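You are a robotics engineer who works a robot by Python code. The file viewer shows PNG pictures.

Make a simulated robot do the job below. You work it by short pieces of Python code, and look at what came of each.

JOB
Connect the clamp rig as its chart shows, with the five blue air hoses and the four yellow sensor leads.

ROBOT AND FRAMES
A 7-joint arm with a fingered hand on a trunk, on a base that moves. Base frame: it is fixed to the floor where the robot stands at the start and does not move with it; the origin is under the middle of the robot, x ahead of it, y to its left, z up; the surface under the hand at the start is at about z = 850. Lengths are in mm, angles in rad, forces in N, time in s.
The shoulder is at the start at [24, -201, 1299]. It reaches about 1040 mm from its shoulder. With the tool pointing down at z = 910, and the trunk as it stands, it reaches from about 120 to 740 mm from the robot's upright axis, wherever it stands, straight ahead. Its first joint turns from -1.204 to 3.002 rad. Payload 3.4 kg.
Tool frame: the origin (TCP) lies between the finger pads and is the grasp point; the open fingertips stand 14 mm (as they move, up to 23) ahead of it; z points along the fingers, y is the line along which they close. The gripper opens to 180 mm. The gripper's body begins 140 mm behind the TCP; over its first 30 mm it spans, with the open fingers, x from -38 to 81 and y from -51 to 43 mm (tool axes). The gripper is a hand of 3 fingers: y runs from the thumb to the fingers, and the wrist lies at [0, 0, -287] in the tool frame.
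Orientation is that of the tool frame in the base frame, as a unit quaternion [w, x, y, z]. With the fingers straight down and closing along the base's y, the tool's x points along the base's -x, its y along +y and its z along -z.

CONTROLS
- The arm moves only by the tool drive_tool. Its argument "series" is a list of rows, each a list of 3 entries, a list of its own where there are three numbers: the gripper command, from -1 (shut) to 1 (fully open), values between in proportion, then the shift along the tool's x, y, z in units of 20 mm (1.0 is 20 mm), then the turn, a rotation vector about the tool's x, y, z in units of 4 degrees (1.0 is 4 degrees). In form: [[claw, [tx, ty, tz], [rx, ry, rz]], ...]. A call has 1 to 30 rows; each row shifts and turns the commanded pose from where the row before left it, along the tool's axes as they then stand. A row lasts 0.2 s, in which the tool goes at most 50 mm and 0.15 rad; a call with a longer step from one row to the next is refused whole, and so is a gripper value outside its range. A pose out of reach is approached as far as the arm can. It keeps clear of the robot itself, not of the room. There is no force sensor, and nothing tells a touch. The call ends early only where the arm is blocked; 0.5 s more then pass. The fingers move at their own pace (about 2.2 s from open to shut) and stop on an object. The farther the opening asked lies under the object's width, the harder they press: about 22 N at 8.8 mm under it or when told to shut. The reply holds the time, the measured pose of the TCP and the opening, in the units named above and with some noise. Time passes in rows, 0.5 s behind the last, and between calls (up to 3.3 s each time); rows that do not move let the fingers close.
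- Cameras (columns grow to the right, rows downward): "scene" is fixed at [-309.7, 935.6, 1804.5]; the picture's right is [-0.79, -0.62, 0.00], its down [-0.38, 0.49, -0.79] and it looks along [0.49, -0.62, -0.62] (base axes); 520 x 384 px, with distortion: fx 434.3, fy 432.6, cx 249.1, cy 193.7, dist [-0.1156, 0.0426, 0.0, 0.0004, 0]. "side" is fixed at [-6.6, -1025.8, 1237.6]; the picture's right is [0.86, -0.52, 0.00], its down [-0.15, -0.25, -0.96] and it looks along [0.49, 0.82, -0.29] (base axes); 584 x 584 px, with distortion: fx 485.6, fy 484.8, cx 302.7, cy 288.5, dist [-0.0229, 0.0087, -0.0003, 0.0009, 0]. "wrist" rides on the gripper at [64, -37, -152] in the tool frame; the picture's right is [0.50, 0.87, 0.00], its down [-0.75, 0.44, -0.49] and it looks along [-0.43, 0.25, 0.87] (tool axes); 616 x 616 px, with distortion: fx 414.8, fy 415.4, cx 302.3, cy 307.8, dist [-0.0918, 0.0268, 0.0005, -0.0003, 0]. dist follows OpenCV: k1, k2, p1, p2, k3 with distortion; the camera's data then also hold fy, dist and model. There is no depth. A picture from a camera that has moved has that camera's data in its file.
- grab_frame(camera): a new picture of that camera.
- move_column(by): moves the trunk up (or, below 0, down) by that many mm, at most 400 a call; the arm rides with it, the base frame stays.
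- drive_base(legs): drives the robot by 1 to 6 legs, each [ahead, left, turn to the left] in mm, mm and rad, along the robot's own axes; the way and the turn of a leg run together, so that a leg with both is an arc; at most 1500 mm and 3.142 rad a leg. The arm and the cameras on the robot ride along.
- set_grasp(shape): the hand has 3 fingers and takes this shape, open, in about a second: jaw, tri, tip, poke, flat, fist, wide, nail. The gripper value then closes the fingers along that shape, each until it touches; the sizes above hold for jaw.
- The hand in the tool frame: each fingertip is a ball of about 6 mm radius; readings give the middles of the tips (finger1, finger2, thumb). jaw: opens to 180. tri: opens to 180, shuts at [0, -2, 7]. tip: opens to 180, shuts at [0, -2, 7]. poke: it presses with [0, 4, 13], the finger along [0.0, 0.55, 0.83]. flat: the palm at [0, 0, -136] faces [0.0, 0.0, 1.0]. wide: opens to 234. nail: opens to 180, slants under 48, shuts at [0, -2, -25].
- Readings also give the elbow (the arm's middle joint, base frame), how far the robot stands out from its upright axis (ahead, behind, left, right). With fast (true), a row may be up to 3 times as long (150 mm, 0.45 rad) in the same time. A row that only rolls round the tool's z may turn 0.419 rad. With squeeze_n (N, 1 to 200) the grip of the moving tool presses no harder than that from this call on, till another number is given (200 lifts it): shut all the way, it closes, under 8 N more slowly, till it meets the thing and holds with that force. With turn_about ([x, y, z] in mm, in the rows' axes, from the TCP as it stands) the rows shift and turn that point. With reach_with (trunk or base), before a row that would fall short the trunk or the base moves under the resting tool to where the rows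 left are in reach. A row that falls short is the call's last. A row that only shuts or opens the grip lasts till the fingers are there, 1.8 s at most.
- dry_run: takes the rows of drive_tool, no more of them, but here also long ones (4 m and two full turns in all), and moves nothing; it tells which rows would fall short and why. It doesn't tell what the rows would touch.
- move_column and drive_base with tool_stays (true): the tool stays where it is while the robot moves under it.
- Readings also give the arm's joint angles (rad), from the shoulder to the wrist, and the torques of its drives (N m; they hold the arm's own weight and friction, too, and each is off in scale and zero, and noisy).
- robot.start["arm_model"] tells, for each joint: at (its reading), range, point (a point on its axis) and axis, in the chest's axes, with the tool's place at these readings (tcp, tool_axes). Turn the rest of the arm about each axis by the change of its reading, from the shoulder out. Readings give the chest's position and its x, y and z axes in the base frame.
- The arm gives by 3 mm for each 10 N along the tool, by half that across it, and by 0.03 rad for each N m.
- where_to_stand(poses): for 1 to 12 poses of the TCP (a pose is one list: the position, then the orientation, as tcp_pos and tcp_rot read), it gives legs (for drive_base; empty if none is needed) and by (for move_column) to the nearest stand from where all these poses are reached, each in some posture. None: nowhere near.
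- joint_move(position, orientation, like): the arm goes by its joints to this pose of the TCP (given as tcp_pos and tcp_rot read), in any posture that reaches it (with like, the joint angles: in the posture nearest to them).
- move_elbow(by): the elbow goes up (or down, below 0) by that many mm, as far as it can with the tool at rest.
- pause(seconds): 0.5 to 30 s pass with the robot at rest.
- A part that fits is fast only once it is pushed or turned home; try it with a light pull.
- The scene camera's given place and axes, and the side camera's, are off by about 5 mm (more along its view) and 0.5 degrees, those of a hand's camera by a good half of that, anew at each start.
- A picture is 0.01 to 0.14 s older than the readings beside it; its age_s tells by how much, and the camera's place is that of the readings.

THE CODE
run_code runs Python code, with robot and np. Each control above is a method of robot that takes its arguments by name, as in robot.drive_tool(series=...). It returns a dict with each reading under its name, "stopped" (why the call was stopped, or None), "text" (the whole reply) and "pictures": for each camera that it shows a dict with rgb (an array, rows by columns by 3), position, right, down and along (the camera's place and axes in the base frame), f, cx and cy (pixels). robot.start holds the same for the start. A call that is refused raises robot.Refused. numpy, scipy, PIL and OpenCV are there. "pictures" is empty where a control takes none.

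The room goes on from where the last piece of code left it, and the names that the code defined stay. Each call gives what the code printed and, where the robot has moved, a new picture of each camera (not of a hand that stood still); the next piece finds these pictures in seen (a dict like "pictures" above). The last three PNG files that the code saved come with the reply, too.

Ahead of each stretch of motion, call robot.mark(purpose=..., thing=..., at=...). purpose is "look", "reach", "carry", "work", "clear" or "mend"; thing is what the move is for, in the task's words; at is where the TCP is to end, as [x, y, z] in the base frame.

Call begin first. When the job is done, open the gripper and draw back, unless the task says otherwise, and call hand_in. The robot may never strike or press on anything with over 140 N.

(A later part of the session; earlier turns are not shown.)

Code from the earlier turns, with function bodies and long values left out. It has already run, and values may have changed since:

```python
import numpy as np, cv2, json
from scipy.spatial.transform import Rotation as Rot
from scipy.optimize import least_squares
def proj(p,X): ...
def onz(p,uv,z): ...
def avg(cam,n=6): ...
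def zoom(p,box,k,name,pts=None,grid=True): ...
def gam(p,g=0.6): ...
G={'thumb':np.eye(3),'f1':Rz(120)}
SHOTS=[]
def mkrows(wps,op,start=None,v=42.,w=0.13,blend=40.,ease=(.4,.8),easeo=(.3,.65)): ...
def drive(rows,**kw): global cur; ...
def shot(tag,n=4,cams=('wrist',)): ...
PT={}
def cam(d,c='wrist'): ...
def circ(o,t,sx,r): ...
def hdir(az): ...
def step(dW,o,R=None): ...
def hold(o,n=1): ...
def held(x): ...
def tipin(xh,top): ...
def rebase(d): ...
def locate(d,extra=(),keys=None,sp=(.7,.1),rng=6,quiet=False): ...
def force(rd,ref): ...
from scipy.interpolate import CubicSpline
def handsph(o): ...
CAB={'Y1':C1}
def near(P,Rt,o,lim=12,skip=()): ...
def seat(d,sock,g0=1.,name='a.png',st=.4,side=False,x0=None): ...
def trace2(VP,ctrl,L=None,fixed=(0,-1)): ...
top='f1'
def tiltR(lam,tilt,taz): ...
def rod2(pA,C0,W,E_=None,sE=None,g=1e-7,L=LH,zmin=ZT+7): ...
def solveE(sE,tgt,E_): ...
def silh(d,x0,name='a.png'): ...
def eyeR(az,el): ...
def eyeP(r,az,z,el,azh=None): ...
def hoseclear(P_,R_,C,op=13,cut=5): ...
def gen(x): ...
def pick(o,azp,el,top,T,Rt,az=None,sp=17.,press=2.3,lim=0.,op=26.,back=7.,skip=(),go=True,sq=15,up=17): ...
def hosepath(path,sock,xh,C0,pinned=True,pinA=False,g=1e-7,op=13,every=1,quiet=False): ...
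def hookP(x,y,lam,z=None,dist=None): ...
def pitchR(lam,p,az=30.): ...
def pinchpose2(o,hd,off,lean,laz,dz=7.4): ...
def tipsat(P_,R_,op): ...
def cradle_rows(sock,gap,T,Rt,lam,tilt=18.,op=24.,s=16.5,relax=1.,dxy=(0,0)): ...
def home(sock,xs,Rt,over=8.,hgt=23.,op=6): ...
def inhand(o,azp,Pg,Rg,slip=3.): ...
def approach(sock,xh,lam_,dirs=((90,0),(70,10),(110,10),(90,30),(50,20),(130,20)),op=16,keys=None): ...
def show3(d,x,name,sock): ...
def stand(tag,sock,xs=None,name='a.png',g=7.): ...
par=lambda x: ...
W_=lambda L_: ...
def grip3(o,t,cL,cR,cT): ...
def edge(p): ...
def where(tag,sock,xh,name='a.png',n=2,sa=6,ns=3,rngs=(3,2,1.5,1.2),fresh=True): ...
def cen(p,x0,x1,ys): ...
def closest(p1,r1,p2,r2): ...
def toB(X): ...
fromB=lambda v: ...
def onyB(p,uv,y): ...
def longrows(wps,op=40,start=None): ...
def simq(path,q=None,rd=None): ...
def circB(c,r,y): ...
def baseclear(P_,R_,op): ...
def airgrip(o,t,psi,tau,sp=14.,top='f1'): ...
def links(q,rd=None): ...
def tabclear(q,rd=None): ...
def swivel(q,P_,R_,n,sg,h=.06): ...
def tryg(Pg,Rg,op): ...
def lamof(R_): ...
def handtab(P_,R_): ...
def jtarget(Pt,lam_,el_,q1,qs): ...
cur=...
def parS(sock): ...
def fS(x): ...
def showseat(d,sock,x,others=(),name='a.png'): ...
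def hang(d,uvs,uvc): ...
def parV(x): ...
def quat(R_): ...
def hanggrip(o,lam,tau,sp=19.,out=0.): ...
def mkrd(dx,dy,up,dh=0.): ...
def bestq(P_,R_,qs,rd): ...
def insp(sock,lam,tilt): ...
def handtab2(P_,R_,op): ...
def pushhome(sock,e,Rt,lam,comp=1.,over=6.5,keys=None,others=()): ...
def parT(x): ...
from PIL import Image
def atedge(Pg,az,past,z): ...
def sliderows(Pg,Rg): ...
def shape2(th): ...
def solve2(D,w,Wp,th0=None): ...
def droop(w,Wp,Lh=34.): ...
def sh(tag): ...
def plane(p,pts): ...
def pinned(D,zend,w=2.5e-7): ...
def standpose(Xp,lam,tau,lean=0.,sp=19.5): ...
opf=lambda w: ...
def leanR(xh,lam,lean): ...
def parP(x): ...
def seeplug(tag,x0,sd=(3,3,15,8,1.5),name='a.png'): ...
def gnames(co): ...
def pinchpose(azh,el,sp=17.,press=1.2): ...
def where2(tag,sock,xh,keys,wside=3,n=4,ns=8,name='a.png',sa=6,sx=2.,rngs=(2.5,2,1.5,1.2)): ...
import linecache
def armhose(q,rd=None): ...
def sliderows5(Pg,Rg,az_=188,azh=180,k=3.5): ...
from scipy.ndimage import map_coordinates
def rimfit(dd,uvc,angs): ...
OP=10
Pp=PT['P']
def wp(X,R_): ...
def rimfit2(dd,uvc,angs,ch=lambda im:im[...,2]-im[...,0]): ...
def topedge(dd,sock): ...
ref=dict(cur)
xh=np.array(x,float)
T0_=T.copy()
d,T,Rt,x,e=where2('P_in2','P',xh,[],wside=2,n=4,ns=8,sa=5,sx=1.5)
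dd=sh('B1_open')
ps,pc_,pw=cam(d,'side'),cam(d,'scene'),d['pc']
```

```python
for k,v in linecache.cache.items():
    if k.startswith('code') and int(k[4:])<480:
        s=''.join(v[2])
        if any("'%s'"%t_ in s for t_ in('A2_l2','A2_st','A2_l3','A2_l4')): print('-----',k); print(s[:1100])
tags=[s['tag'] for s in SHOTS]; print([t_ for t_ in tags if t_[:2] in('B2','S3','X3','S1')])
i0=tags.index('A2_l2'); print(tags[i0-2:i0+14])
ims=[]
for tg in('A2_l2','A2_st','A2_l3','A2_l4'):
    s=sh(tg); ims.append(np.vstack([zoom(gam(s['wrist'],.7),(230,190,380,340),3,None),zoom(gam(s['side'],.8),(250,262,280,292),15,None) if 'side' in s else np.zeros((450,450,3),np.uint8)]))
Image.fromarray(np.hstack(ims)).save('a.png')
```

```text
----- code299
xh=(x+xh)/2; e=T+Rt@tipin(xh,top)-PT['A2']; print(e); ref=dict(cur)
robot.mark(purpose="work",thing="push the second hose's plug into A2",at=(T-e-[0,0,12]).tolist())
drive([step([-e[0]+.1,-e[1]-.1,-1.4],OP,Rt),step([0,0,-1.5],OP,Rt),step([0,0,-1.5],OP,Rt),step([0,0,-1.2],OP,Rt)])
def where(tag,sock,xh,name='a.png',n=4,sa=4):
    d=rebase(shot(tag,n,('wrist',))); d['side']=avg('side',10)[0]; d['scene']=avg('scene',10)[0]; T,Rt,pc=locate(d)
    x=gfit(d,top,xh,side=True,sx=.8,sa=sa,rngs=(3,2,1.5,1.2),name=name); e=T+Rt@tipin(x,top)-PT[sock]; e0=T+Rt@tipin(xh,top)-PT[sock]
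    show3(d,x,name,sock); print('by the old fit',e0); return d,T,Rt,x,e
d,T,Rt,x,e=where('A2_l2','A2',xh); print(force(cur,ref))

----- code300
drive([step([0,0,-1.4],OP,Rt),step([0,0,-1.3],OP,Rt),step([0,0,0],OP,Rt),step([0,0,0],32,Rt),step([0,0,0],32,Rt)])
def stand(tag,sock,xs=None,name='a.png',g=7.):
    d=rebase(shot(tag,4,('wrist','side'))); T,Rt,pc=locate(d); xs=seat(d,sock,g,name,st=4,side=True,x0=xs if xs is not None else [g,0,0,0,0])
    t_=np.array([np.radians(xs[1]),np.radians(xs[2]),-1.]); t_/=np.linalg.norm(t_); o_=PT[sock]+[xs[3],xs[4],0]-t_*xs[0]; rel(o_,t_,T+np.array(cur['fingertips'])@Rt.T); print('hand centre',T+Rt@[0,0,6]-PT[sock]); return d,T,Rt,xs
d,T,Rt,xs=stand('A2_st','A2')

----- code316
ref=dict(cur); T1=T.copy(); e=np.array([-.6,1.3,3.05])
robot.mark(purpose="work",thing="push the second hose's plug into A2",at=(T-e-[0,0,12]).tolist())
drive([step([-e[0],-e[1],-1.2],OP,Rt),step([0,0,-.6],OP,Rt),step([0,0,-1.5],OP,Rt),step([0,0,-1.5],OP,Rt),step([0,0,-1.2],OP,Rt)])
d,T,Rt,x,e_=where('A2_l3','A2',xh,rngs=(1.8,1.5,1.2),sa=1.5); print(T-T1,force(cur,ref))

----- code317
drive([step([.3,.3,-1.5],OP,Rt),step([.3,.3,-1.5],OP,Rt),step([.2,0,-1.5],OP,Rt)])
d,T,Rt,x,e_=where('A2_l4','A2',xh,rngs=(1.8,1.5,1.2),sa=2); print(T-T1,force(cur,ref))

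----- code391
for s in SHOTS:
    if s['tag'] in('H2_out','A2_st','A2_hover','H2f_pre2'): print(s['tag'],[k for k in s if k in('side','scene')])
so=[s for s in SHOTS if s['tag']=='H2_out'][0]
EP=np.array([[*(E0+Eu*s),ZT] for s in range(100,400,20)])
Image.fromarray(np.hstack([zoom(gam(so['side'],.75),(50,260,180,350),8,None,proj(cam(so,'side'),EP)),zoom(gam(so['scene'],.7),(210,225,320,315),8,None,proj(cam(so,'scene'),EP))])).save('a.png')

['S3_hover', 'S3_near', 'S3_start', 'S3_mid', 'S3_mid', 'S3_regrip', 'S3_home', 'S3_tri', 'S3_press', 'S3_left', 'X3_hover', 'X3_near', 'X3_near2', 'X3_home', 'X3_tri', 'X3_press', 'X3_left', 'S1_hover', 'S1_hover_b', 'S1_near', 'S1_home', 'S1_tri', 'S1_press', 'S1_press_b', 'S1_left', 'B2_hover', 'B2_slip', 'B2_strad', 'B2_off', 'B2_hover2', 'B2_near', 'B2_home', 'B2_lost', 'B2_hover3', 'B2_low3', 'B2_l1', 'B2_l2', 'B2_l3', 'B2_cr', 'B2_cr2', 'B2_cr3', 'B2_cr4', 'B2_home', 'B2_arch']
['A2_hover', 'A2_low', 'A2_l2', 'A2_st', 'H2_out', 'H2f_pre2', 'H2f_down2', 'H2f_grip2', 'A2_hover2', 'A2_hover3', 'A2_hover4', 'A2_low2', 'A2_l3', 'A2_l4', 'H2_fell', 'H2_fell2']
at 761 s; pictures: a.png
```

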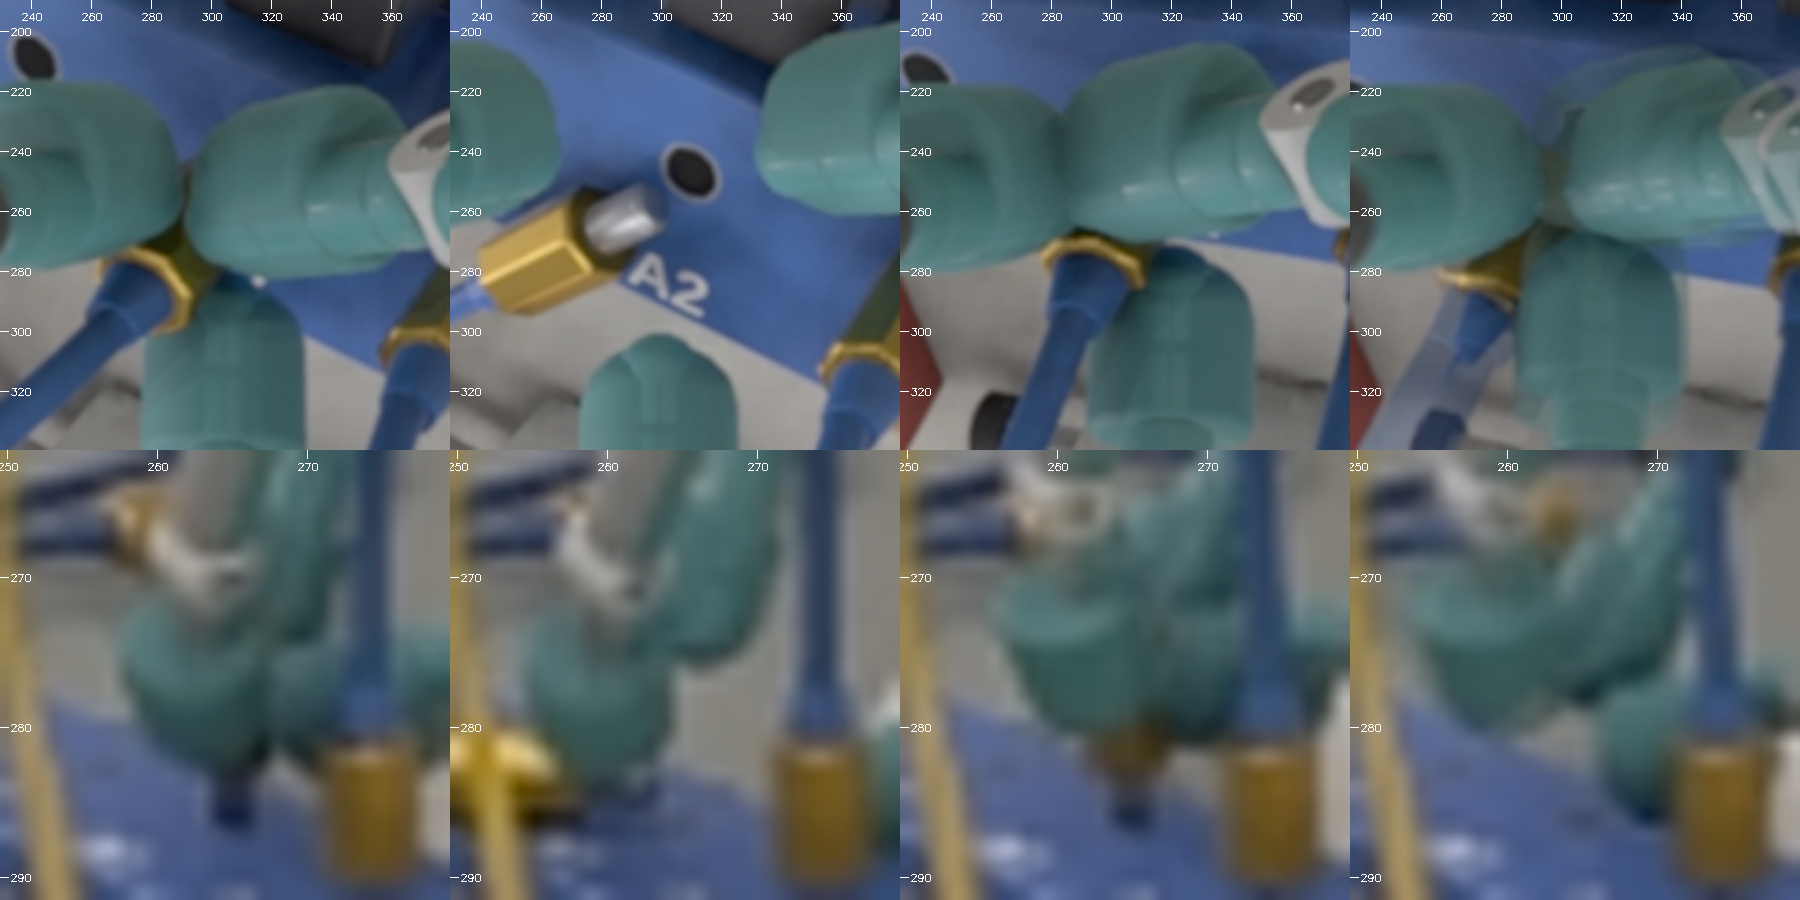

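```python
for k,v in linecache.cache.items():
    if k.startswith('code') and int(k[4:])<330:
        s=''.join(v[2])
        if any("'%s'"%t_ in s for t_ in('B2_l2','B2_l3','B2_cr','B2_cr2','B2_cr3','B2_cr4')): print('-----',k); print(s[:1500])
ims=[]
for tg in('B2_l3','B2_cr','B2_cr2','B2_cr3','B2_cr4'):
    s=sh(tg); print(tg,s['rd']['tcp_pos'],s['rd']['fingertips'],s['rd']['opening']); ims.append(np.vstack([zoom(gam(s['wrist'],.7),(230,195,360,325),3,None),zoom(gam(s['side'],.8),(261,267,287,293),15,None) if 'side' in s else np.zeros((390,390,3),np.uint8)]))
Image.fromarray(np.hstack(ims)).save('a.png')
```

```text
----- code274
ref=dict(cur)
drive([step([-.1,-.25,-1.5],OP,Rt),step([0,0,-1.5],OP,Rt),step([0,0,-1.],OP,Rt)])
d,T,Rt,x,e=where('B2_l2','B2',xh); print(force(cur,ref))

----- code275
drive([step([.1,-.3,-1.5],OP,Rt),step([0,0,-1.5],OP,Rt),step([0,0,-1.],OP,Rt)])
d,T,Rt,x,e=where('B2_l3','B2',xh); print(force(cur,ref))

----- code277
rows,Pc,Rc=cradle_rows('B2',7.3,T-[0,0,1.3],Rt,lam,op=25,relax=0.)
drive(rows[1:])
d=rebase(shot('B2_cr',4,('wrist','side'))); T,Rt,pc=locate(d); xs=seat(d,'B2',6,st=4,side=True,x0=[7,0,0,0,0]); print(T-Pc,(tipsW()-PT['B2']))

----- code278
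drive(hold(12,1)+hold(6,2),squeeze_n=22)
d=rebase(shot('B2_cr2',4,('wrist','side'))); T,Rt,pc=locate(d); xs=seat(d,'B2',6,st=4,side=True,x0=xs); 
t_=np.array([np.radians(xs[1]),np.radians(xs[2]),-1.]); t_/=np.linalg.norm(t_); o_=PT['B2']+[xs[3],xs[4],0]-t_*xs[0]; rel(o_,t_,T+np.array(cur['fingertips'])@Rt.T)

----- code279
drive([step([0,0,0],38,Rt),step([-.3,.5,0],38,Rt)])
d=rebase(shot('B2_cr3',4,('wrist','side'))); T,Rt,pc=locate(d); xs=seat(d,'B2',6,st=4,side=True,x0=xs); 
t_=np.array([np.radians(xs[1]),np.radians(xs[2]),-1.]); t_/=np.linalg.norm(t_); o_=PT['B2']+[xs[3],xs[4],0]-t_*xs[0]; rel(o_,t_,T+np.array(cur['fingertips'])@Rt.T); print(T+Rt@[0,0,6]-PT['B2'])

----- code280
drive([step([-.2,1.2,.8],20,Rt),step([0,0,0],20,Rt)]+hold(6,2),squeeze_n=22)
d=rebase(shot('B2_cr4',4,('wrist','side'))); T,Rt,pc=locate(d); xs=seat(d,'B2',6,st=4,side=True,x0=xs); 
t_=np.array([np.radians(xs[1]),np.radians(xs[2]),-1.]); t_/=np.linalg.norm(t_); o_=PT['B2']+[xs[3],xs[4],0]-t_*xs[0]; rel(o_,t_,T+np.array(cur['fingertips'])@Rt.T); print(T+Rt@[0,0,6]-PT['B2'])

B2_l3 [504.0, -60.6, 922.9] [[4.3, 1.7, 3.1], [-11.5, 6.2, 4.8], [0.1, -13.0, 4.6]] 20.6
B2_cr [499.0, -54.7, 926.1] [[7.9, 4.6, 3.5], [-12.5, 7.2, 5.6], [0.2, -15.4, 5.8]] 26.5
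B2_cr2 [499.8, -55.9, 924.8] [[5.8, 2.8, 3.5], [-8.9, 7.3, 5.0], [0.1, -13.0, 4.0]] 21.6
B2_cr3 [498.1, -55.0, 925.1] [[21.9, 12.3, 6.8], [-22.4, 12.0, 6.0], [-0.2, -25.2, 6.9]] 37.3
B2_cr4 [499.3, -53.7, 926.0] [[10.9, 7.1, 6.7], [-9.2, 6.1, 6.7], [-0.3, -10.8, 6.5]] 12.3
at 761 s; pictures: a.png
```

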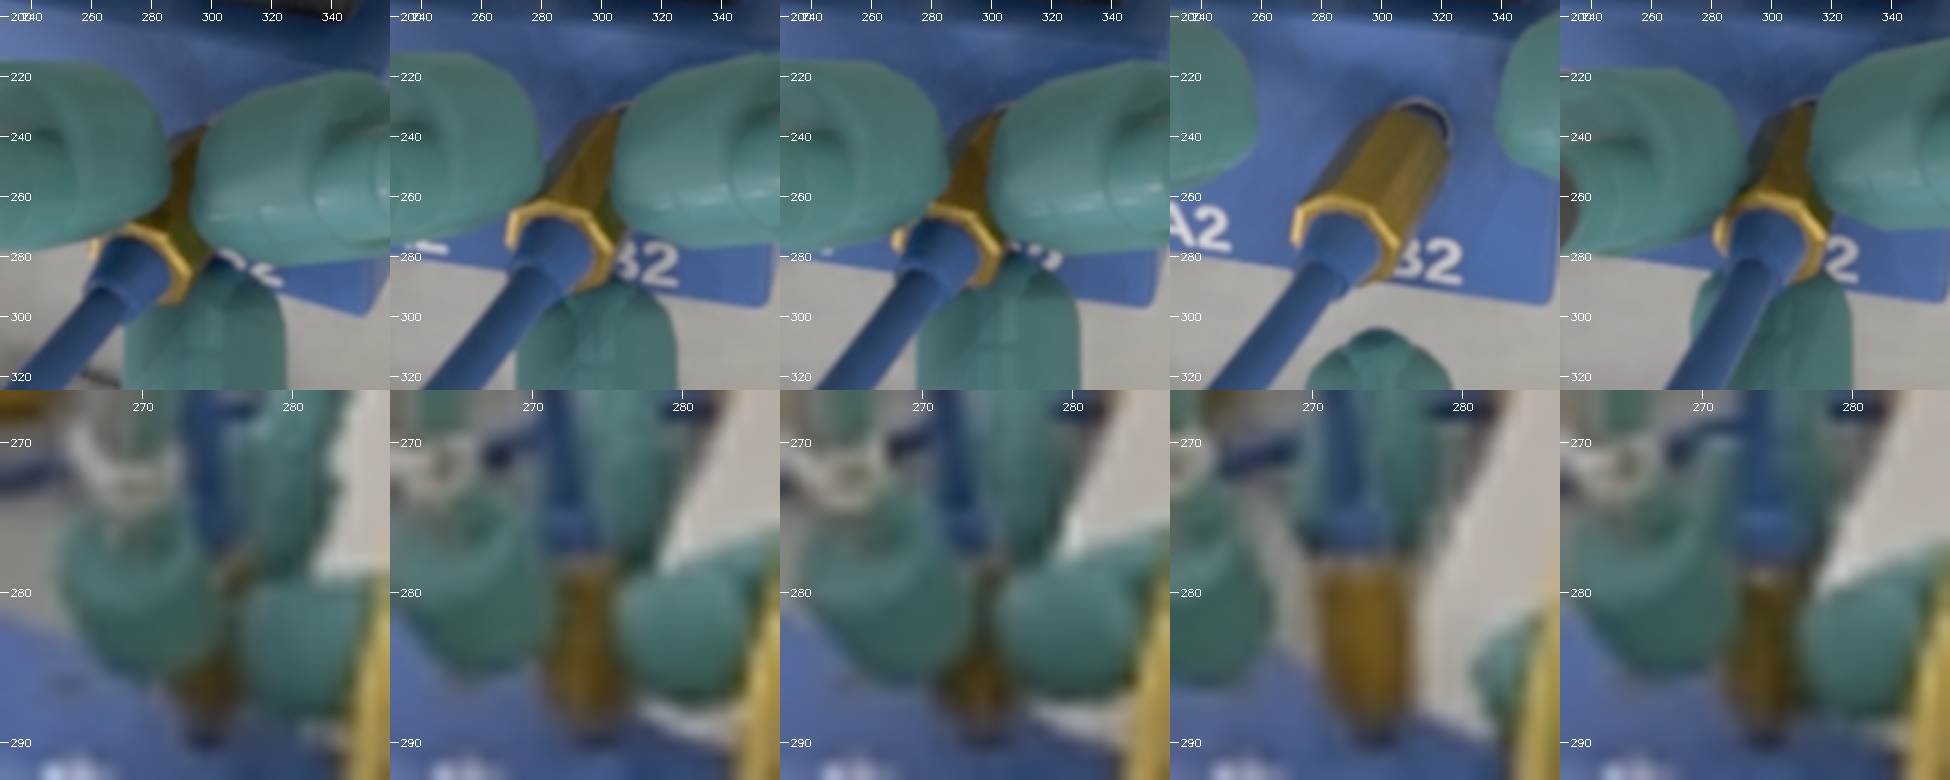

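```python
C_=[(212.3,182),(213.5,174),(215.5,165),(217.5,156),(220,149.5),(224,144),(229,141.2),(234,141.3),(238,144.5),(240.3,152),(241.7,162),(241.3,172),(240.7,185),(240.7,196)]
S_=[(243,259.5),(250,256.3),(256,253.5),(262,249),(266.5,241),(268.3,233),(265.5,225),(259,219),(250,216),(240,215.7),(229,216),(221,219.5),(214,226.5),(208,236),(204,247),(201.8,258),(201.3,267)]
W_=[(274,303),(275.5,325),(276.5,360),(274,400),(267,440),(255,480),(235,525),(205,565),(165,592),(110,608),(55,181),(30,200),(5,222)]
o_,t_=held(x); ow=T+Rt@G[top]@o_; tw=Rt@G[top]@t_; boot=ow-31.6*tw; print(boot)
C5=trace2([(pc_,C_),(ps,S_),(pw,W_)],[PT['AIR']+[0,0,31.6],(375,88,975),(392,80,1015),(420,68,1045),(458,55,1055),(495,45,1045),(515,45,1012),(512,62,972),(498,85,950),boot],L=425); print(C5[::8].round().tolist(),C5[-8:].round().tolist())
S,N=handsph(14); Cc=T+S[:,:3]@Rt.T; dv=np.linalg.norm(Cc[:,None]-C5[None],axis=2)-S[:,3:4]-2.6
for n in sorted(set(N)):
    m=np.array(N)==n; j=np.unravel_index(dv[m].argmin(),dv[m].shape); print(n,round(dv[m].min(),1),j[1],end=' | ')
print()
for k in('H1','H3','H4'):
    dv=np.linalg.norm(CAB[k][:,None]-C5[None],axis=2)-5.2; j=np.unravel_index(dv.argmin(),dv.shape); print(k,round(dv.min(),1),C5[j[1]].round(),CAB[k][j[0]].round())
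Image.fromarray(np.hstack([zoom(gam(pc_,.65),(200,130,260,210),8,None,proj(pc_,C5[::3])),zoom(gam(ps,.8),(190,205,280,285),8,None,proj(ps,C5[::3])),np.vstack([zoom(gam(pw,.8),(0,0,616,616),1,None,proj(pw,C5[::3])),np.zeros((24,616,3),np.uint8)])])).save('a.png')
zoom(gam(pw,.7),(235,265,345,405),7,'b.png')
```

```text
[482.01 107.93 937.55]
length 426.0 cost 20
[[371.0, 90.0, 935.0], [375.0, 87.0, 963.0], [379.0, 79.0, 990.0], [385.0, 68.0, 1016.0], [396.0, 55.0, 1040.0], [411.0, 40.0, 1059.0], [431.0, 23.0, 1068.0], [456.0, 8.0, 1069.0], [482.0, 1.0, 1061.0], [505.0, 4.0, 1046.0], [519.0, 15.0, 1024.0], [522.0, 28.0, 999.0], [517.0, 45.0, 976.0], [507.0, 66.0, 959.0], [495.0, 88.0, 946.0]] [[495.0, 88.0, 946.0], [493.0, 91.0, 945.0], [491.0, 94.0, 944.0], [489.0, 97.0, 942.0], [488.0, 100.0, 941.0], [486.0, 102.0, 940.0], [484.0, 105.0, 939.0], [482.0, 108.0, 938.0]]
cam 151.4 119 | f1d 20.8 119 | f1m 45.4 119 | f1p 81.9 119 | f2d 1.0 114 | f2m 7.4 110 | f2p 48.1 103 | palm 124.2 109 | thd 10.7 119 | thm 30.2 119 | thp 70.3 119 | wrist 129.1 119 | 
H1 29.3 [ 443.   15. 1069.] [ 424.  -13. 1077.]
H3 17.3 [ 428.   25. 1067.] [ 425.   14. 1048.]
H4 0.2 [ 428.   25. 1067.] [ 427.   21. 1064.]
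at 761 s; pictures: a.png, b.png
```

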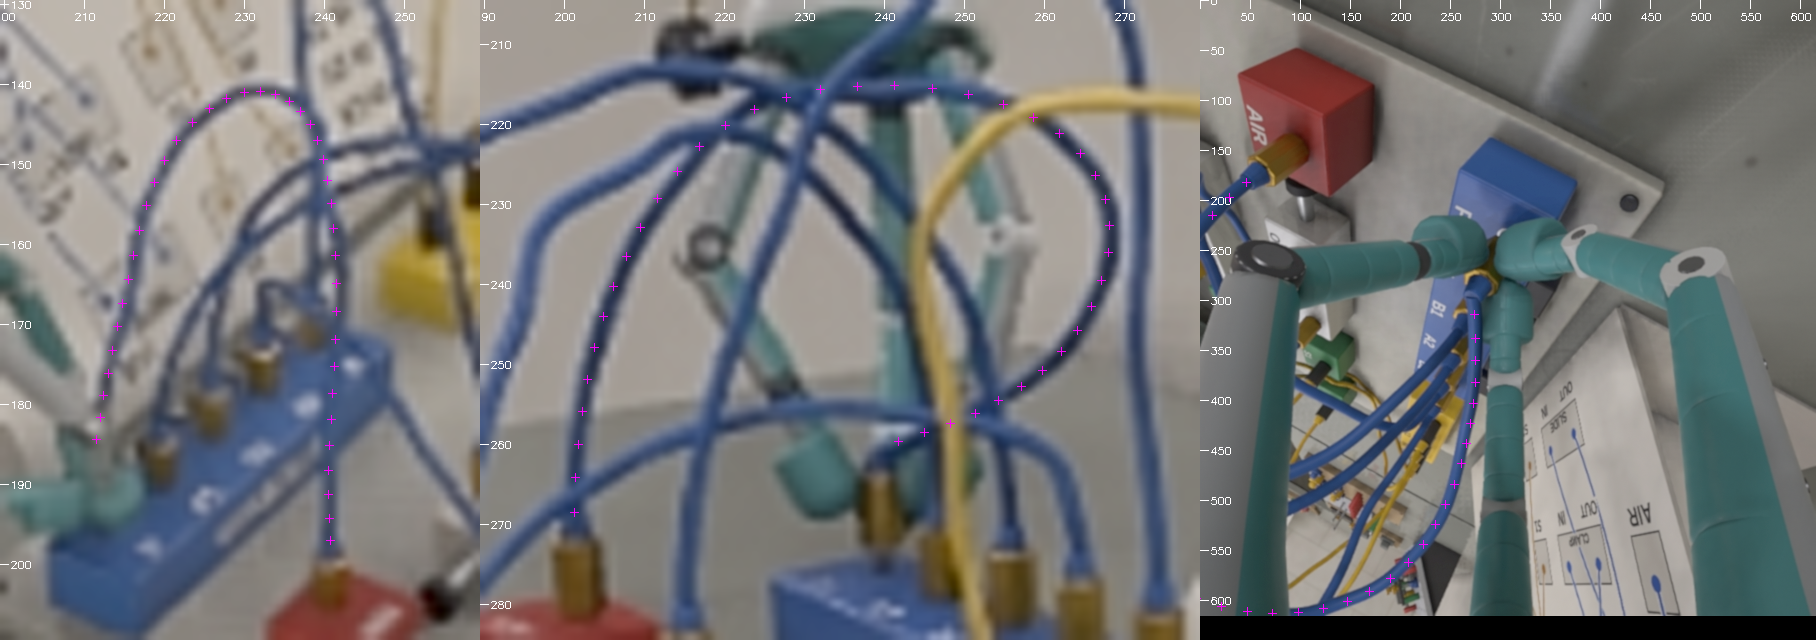

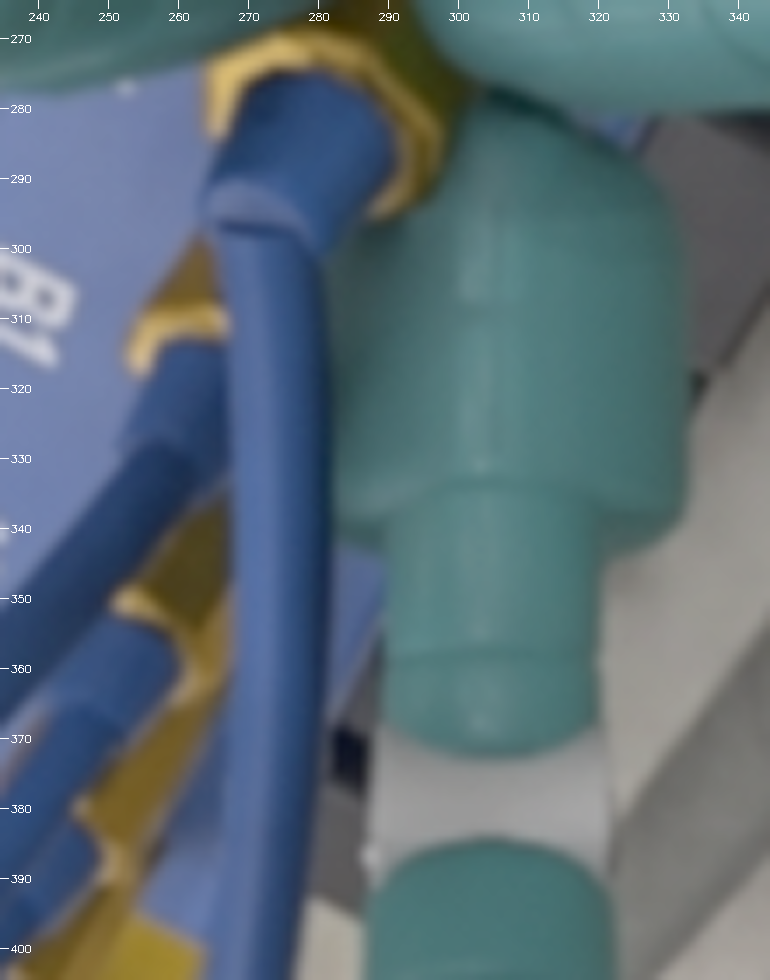

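```python
def endforce(C,j0,w=2.5e-7,free=True):
    s=np.r_[0,np.cumsum(np.linalg.norm(np.diff(C,axis=0),axis=1))]; sp=CubicSpline(s,C); t_=sp(s,1); t_/=np.linalg.norm(t_,axis=1)[:,None]; kb=np.cross(t_,sp(s,2)); A_=[]; b_=[]
    for j in range(j0,len(C)-3):
        r_=C[-1]-C[j]; Mg=np.cross(C[j:]-C[j],[0,0,-w*s[-1]/len(C)]).sum(0); K=np.array([[0,-r_[2],r_[1]],[r_[2],0,-r_[0]],[-r_[1],r_[0],0]]); Pn=np.eye(3)-np.outer(t_[j],t_[j])
        A_.append(Pn@(K if free else np.c_[K,np.eye(3)])); b_.append(Pn@(kb[j]-Mg))
    sol=np.linalg.lstsq(np.vstack(A_),np.concatenate(b_),rcond=None); return -sol[0]/5.5e-4, np.sqrt(sol[1]/len(b_)) if len(sol[1]) else None
print('H5 force on plug / weight',endforce(C5,50),endforce(C5,3),endforce(C5,50,free=False))
print('H4',endforce(CAB['H4'][::-1],3),endforce(CAB['H4'][::-1],3,free=False))
C1=CAB['H1']; C1=C1 if np.linalg.norm(C1[-1]-PT['B2'])<60 else C1[::-1]; print(C1[::12].round().tolist()); print('H1',endforce(C1,3,free=False))
dd=sh('B2_cr3'); print(seat(dd,'B2',g0=7,st=6,side=True,x0=[7,0,0,0,0],name='b.png'),topedge(dd,'B2'),topedge(sh('B2_l3'),'B2'),topedge(sh('B2_cr'),'B2'),topedge(sh('B2_cr4'),'B2'),topedge(sh('B2_home'),'B2'))
for tg in('B2_l2','B2_l3'): print(tg,force(sh(tg)['rd'],sh('B2_l1')['rd']),sh(tg)['Tl']-sh('B2_l1')['Tl'],topedge(sh(tg),'B2'))
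print(topedge(sh('B2_l1'),'B2'),topedge(sh('A2_l2'),'A2'))
```

```text
H5 force on plug / weight (array([ 0.15,  0.04, -0.17]), array([0.])) (array([ 0.15,  0.03, -0.17]), array([0.])) (array([  0.25,   0.21,  -0.08, -15.87,  11.66,   2.03]), array([0.]))
H4 (array([ 0.14,  0.03, -0.09]), array([0.])) (array([ 0.12, -0.07, -0.11,  4.49, -5.95, 10.72]), array([0.]))
[[368.0, -12.0, 928.0], [377.0, -10.0, 973.0], [390.0, -8.0, 1015.0], [410.0, -10.0, 1056.0], [441.0, -17.0, 1096.0], [474.0, -27.0, 1115.0], [496.0, -35.0, 1094.0], [504.0, -41.0, 1054.0], [500.0, -46.0, 1011.0], [494.0, -50.0, 968.0]]
H1 (array([ 0.32, -0.08, -0.1 ,  3.37, 21.82, -4.27]), array([0.01]))
fit [ 7.3   3.53 -3.98  0.61  0.64] n [160, 25] med 0.21 sd [0.54 0.52 0.33 0.35 0.18]
[ 7.3   3.53 -3.98  0.61  0.64] [np.float64(7.8)] [] [np.float64(7.2)] [np.float64(5.4)] [np.float64(-0.4)]
B2_l2 [-0.11  0.08  1.29] [-0.21  0.26 -3.  ] [np.float64(-5.7)]
B2_l3 [ 0.25 -0.4   5.16] [ 0.13 -0.06 -6.22] []
[np.float64(-2.9)] []
at 761 s; pictures: b.png
```

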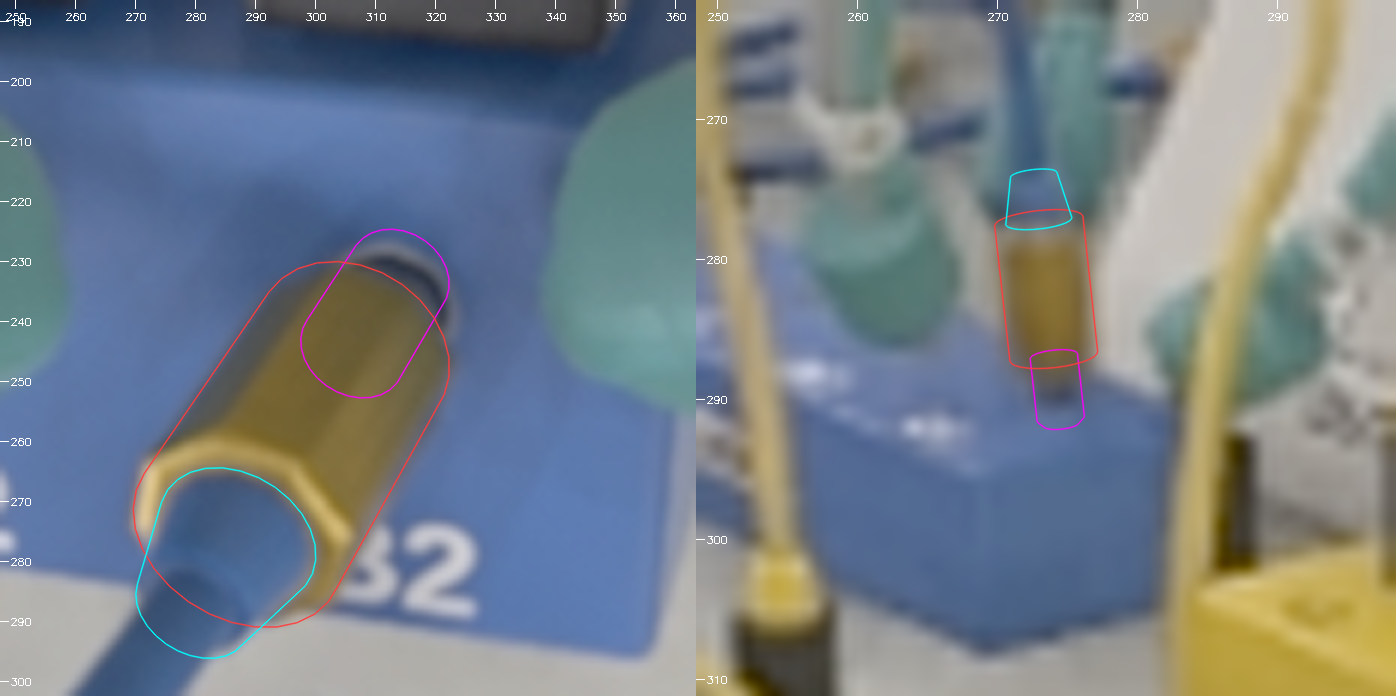

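```python
pc=d['pc']; uv0=proj(pc,Pp)[0]
pts=rimfit2(d,uv0+[0,-1.5],range(190,255,8)); P_=onz(pc,pts,Pp[2]); r=least_squares(lambda c:np.linalg.norm(P_[:,:2]-c,axis=1)-5.2,Pp[:2],loss='soft_l1',f_scale=.2); print('hole seen at',r.x-Pp[:2],r.fun.round(2))
Tc=T-np.r_[r.x-Pp[:2],0]*.8; print('by plug',T+Rt@tipin(x,top)-Pp,'tips',np.round(Tc+np.array(cur['fingertips'])@Rt.T-Pp,1).tolist())
osh=Pp+[0,0,8.6]; C5s=C5+np.linspace(0,1,len(C5))[:,None]**3*(osh+[.5,.3,31.6]-C5[-1])
def hosegap(P_,R_,op,C):
    S,N=handsph(op); Cc=P_+S[:,:3]@R_.T; dv=(np.linalg.norm(Cc[:,None]-C[None],axis=2)-S[:,3:4]-2.6).min(1); return round(float(dv.min()),1),str(N[dv.argmin()])
for lam in(52,58,66,74):
  for tau in(19,23):
    Pg,Rg=hanggrip(osh,lam,tau,17.3); print(lam,tau,np.round(Pg-Tc,1),round(np.degrees(Rot.from_matrix(Rt.T@Rg).magnitude()),1),hosegap(Pg,Rg,27,C5s),hosegap(Pg,Rg,12,C5s),near(Pg,Rg,27,9),near(Pg-[0,0,9.5],Rg,12,9))
```

```text
hole seen at [-0.23  0.97] [ 1.06  0.18 -0.09 -0.18 -0.19 -0.21 -0.07  0.26  0.57]
by plug [ 0.45  1.85 -2.81] tips [[6.9, 10.7, 22.7], [12.2, -3.0, 25.2], [-7.2, 8.0, 25.6]]
52 19 [-4.3 -8.3  0.6] 12.6 (-7.7, 'f2m') (-7.9, 'f2d') {'plugA1': (6.8, 'f2d')} {'man': (3.1, 'f1d'), 'plugA1': (8.2, 'f2d')}
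52 23 [-4.1 -8.   0.1] 9.6 (-7.1, 'f2m') (-6.9, 'f2d') {'plugA1': (7.3, 'f2d'), 'man': (8.5, 'f1d')} {'man': (1.9, 'f1d')}
58 19 [-4.5 -8.2  0.6] 11.2 (-4.8, 'f2m') (-5.5, 'f2d') {'plugA1': (8.5, 'f2d')} {'man': (3.1, 'f1d')}
58 23 [-4.3 -7.8  0.1] 7.6 (-3.2, 'f2d') (-3.9, 'f2d') {'man': (8.5, 'f1d')} {'man': (1.9, 'f1d')}
66 19 [-4.7 -8.   0.6] 13.9 (-0.2, 'f2d') (-1.7, 'f2d') {} {'man': (3.1, 'f1d')}
66 23 [-4.6 -7.7  0.1] 11.2 (0.7, 'f2d') (-0.9, 'f2d') {'man': (8.5, 'f1d')} {'man': (1.9, 'f1d')}
74 19 [-5.  -7.9  0.6] 19.8 (3.5, 'f2d') (1.2, 'f2d') {} {'man': (3.1, 'f1d')}
74 23 [-4.9 -7.6  0.1] 17.9 (4.1, 'f2d') (1.9, 'f2d') {'man': (8.5, 'f1d')} {'man': (1.9, 'f1d')}
at 761 s; pictures: none, as the robot has not moved
```

```python
Pg,Rg=hanggrip(Pp+[.3,.2,8.4],69,22,17.6)
mv=mkrows([(Pg,Rg)],28,start=(Tc-[.3,.3,3.6],Rt),v=12,w=.125,ease=(.9,),easeo=(.6,))
rows=[step([-.1,-.1,-1.6],OP,Rt),step([0,0,0],OP,Rt)]+hold(28,1)+mv+[step([0,0,.05],25,Rg)]+hold(20.5,2)+hold(8,1)
print(len(mv)); dr=robot.dry_run(series=rows+[step([0,0,-18],8,Rg)])['text']; print(dr[:200])
if 'every row is in reach' in dr:
    drive(rows[:2]+rows[2:]) if False else None
    robot.mark(purpose='reach',thing='blue hose plug standing in P, firmer grip',at=np.round(Pg).tolist())
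    drive(rows); OP=8
    d=rebase(shot('P_cradle',6,('wrist',))); d['side']=avg('side',8)[0]; d['scene']=avg('scene',6)[0]
    T,Rt,pc=locate(d,keys=[]); print(np.round(T+np.array(cur['fingertips'])@Rt.T-Pp,1),T-Pg,topedge(d,'P'))
    xs=seat(d,'P',g0=8.5,st=5,side=True,x0=[8.5,0,0,0,0]); print(xs)
    Image.fromarray(zoom(gam(d['pc'],.8),(285,205,335,250),16,None,proj(d['pc'],circ(Pp,np.array([0,0,1.]),0,5.2)))).save('b.png')
```

```text
3
every row is in reach
fingertips at the last pose, as now bent (base frame): [[482.0, 109.0, 901.0], [490.0, 97.0, 903.0], [469.0, 103.0, 904.0]]
t 765.4 stopped None tcp [480.5, 108.3, 925.4] [0.062, 0.641, 0.744, -0.179] open 18.1 tips [[11.4, 6.1, 5.8], [-11.2, 6.2, 5.9], [-0.2, -10.0, 6.0]]
   q [1.634, 0.552, -2.075, 1.183, -1.466, 1.513, -2.416] tq [25.9, 1.59, 7.9, -1.19, 0.27, 0.81, 0.07] elbow [324.8, -52.6, 1339.2] chest [-122.8, 209.3, 1335.5]
locate [] shift [-0.  0.  0.] turn [0. 0. 0.] res 
[[  2.8  12.7  18.5]
 [  6.7  -8.4  25.6]
 [-11.   -0.   25. ]] [-1.56  1.07 -0.7 ] [np.float64(4.6)]
fit [ 5.09 -0.67 -1.16 -0.67 -0.11] n [97, 16] med 0.21 sd [0.74 0.39 0.79 0.16 0.58]
[ 5.09 -0.67 -1.16 -0.67 -0.11]
at 765 s; pictures: scene, wrist, side, a.png, b.png
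```

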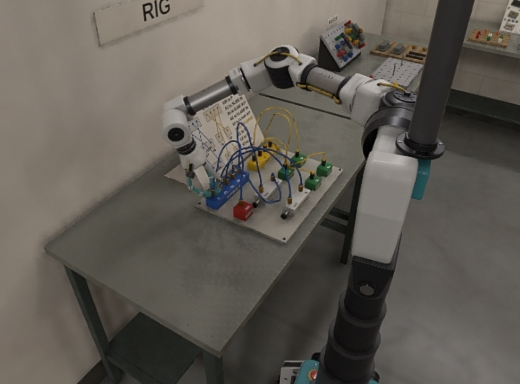

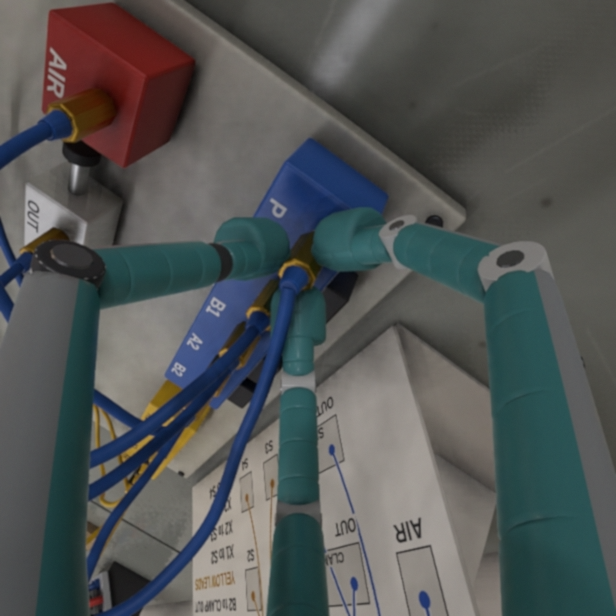

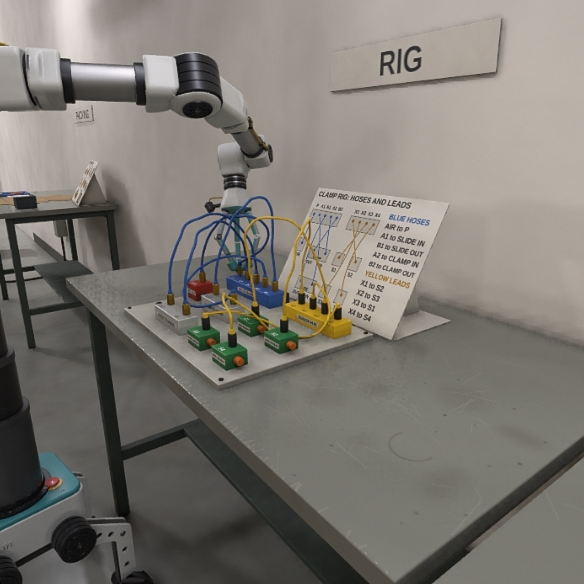

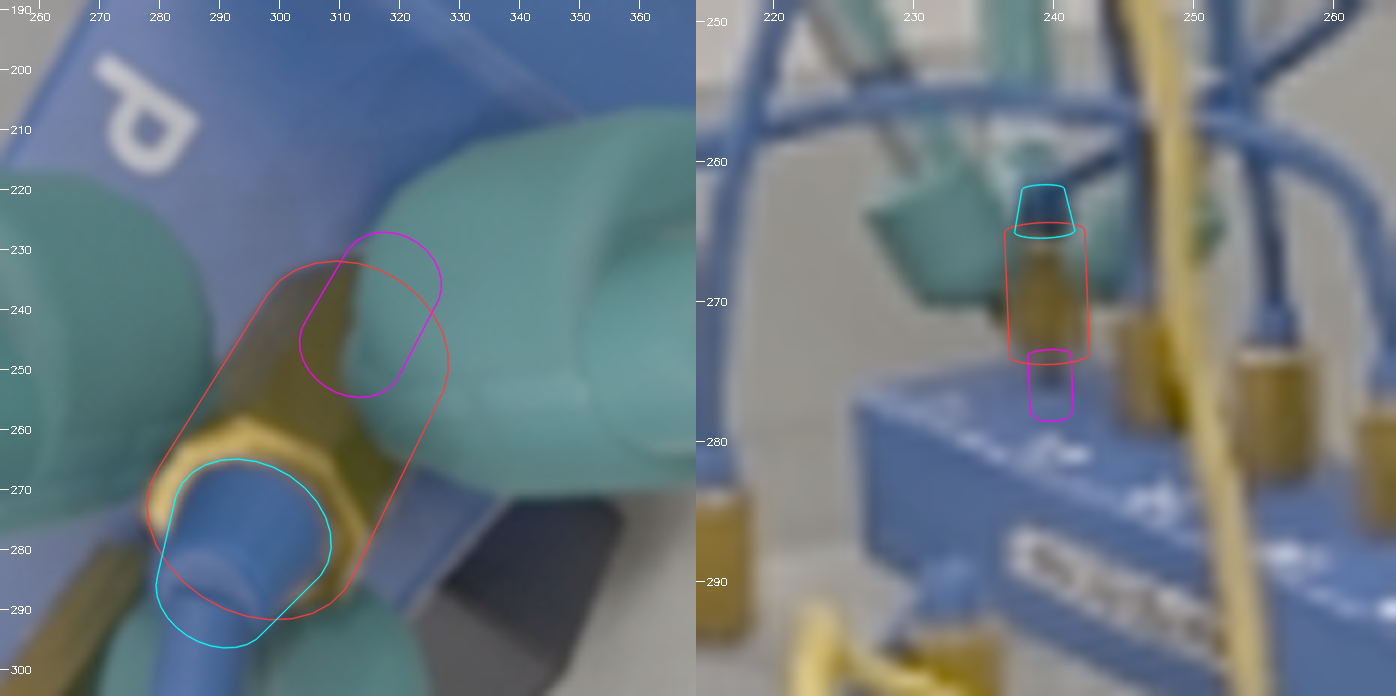

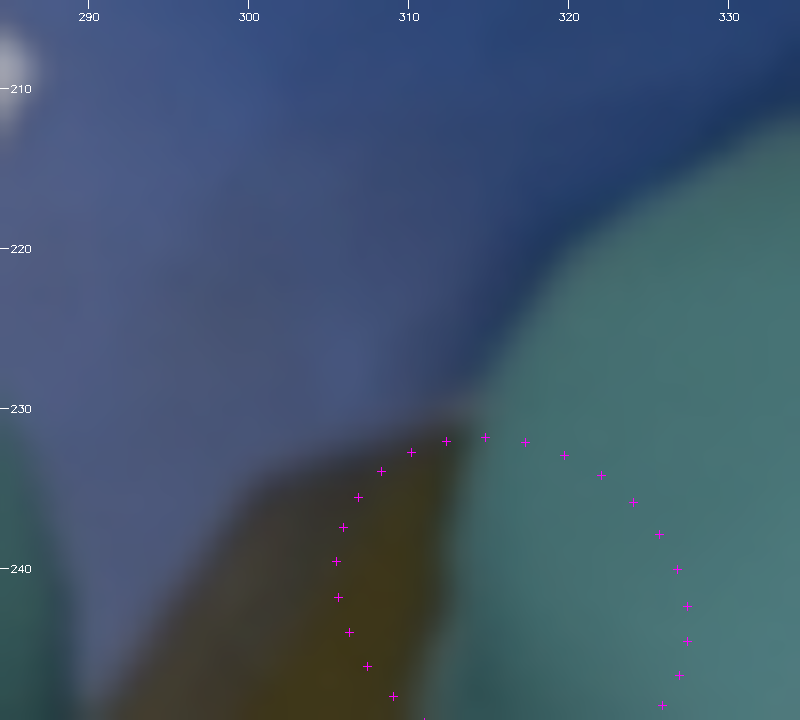

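```python
robot.mark(purpose='work',thing='blue hose plug into P, push home',at=[480,108,920])
ref=dict(cur); c_=hdir(69+180)*1.2
rows=[step([.2,0,-1.],OP,Rt)]+[step(c_*cw+[0,0,-w],OP,Rt) for w,cw in zip((2.4,3.,3.,2.4),(.3,.35,.35,0))]
drive(rows,squeeze_n=22); print('F',force(cur,ref))
d=rebase(shot('P_home',6,('wrist',))); d['side']=avg('side',8)[0]; T,Rt,pc=locate(d,keys=[]); print(T+np.array(cur['fingertips'])@Rt.T-Pp,topedge(d,'P')); showseat(d,'P',[0]*5,['A1','B1'])
print(seat(d,'P',g0=1,st=3,side=True,name=None))
```

```text
t 766.7 stopped None tcp [481.4, 107.6, 920.5] [0.062, 0.641, 0.744, -0.176] open 18.7 tips [[11.3, 5.5, 5.1], [-10.4, 4.9, 4.8], [0.1, -10.5, 4.4]]
   q [1.621, 0.55, -2.072, 1.166, -1.468, 1.504, -2.426] tq [16.86, 1.84, 3.45, -0.63, -0.68, -0.57, 0.06] elbow [322.8, -54.0, 1335.4] chest [-124.9, 209.0, 1335.4]
F [-0.53  1.83 16.74]
locate [] shift [0. 0. 0.] turn [0. 0. 0.] res 
[[  2.94  11.31  14.89]
 [  6.08  -8.89  22.2 ]
 [-10.69  -0.75  22.03]] [np.float64(3.3)]
fit [ 3.35 -3.58 -2.11 -0.82 -0.12] n [89, 12] med 0.22 sd [0.67 0.4  0.77 0.19 0.47]
[ 3.35 -3.58 -2.11 -0.82 -0.12]
at 767 s; pictures: scene, wrist, side, a.png
```

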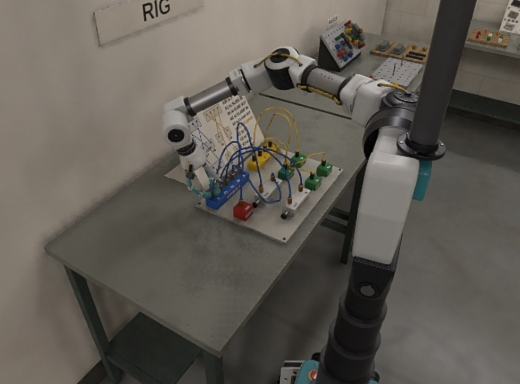

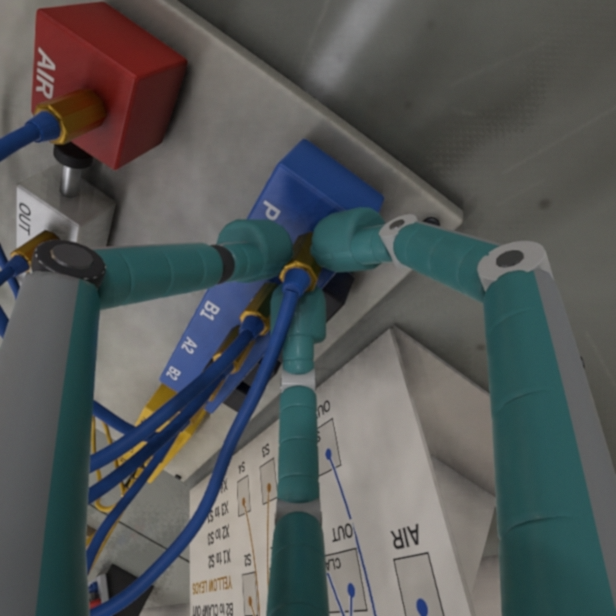

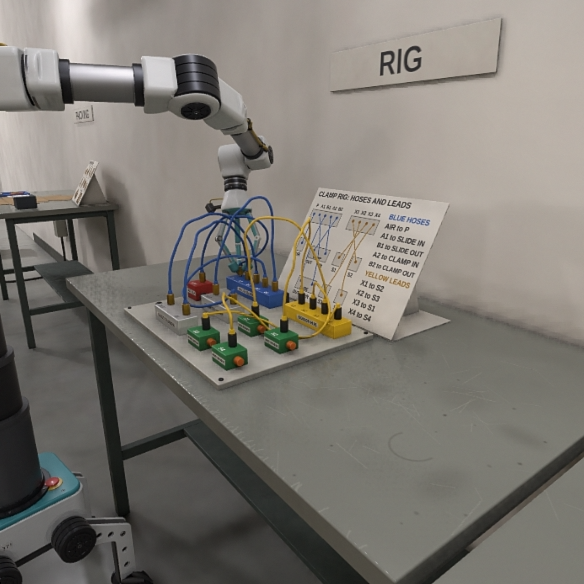

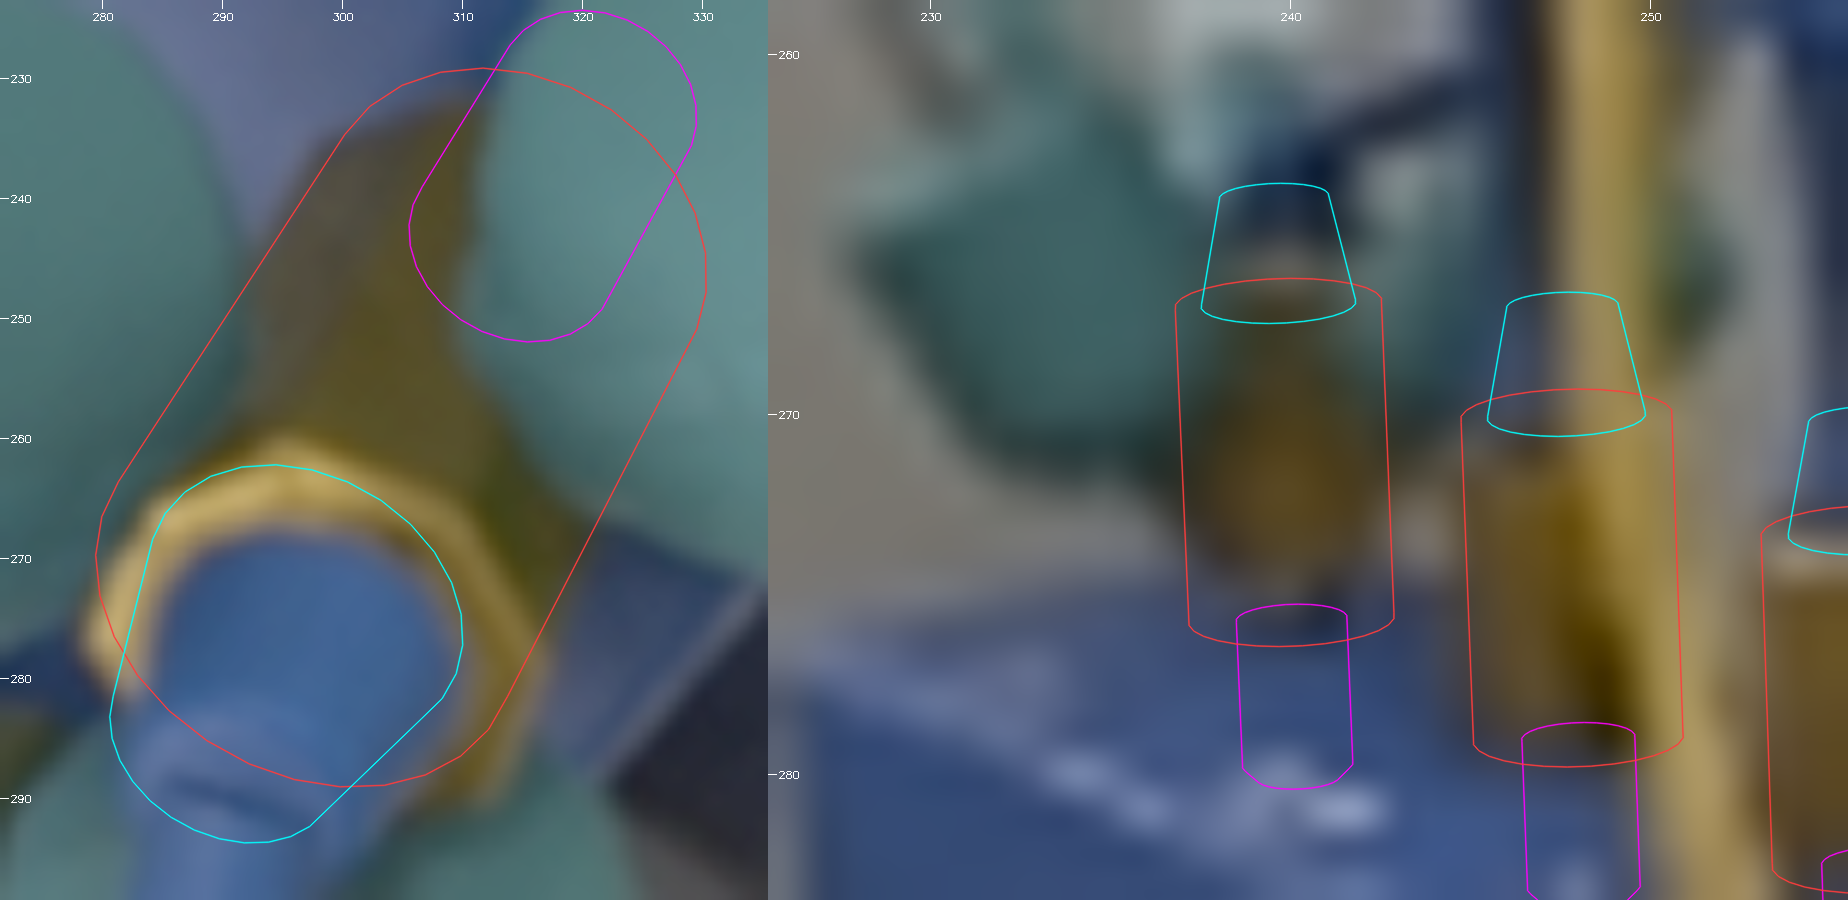

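```python
drive([step([-.8,-.6,-.3],OP,Rt),step([-.8,-.6,-1.],OP,Rt),step([-.5,-.4,-1.4],OP,Rt)]); print('F',force(cur,ref))
d=rebase(shot('P_home2',6,('wrist',))); d['side']=avg('side',8)[0]; T,Rt,pc=locate(d,keys=[]); print(T+np.array(cur['fingertips'])@Rt.T-Pp,topedge(d,'P')); showseat(d,'P',[0]*5,['A1','B1'])
print(seat(d,'P',g0=1,st=3,side=True,name=None))
```

```text
t 767.6 stopped None tcp [480.1, 107.3, 916.9] [0.062, 0.641, 0.744, -0.175] open 18.7 tips [[11.3, 5.5, 5.1], [-10.4, 4.9, 4.8], [-0.3, -9.0, 4.7]]
   q [1.618, 0.555, -2.072, 1.173, -1.473, 1.496, -2.424] tq [17.88, 3.61, 2.66, -0.18, -0.61, 0.55, 0.13] elbow [323.0, -58.5, 1336.2] chest [-125.2, 210.2, 1336.4]
F [ 1.61  4.12 13.66]
locate [] shift [-0. -0.  0.] turn [0. 0. 0.] res 
[[ 2.79 11.65 11.28]
 [ 5.95 -8.56 18.56]
 [-9.34 -0.74 17.94]] [np.float64(-1.3)]
fit [-0.35 -2.6  -1.87 -0.15  0.59] n [87, 12] med 0.29 sd [0.68 0.41 0.8  0.17 0.48]
[-0.35 -2.6  -1.87 -0.15  0.59]
at 768 s; pictures: scene, wrist, side, a.png
```

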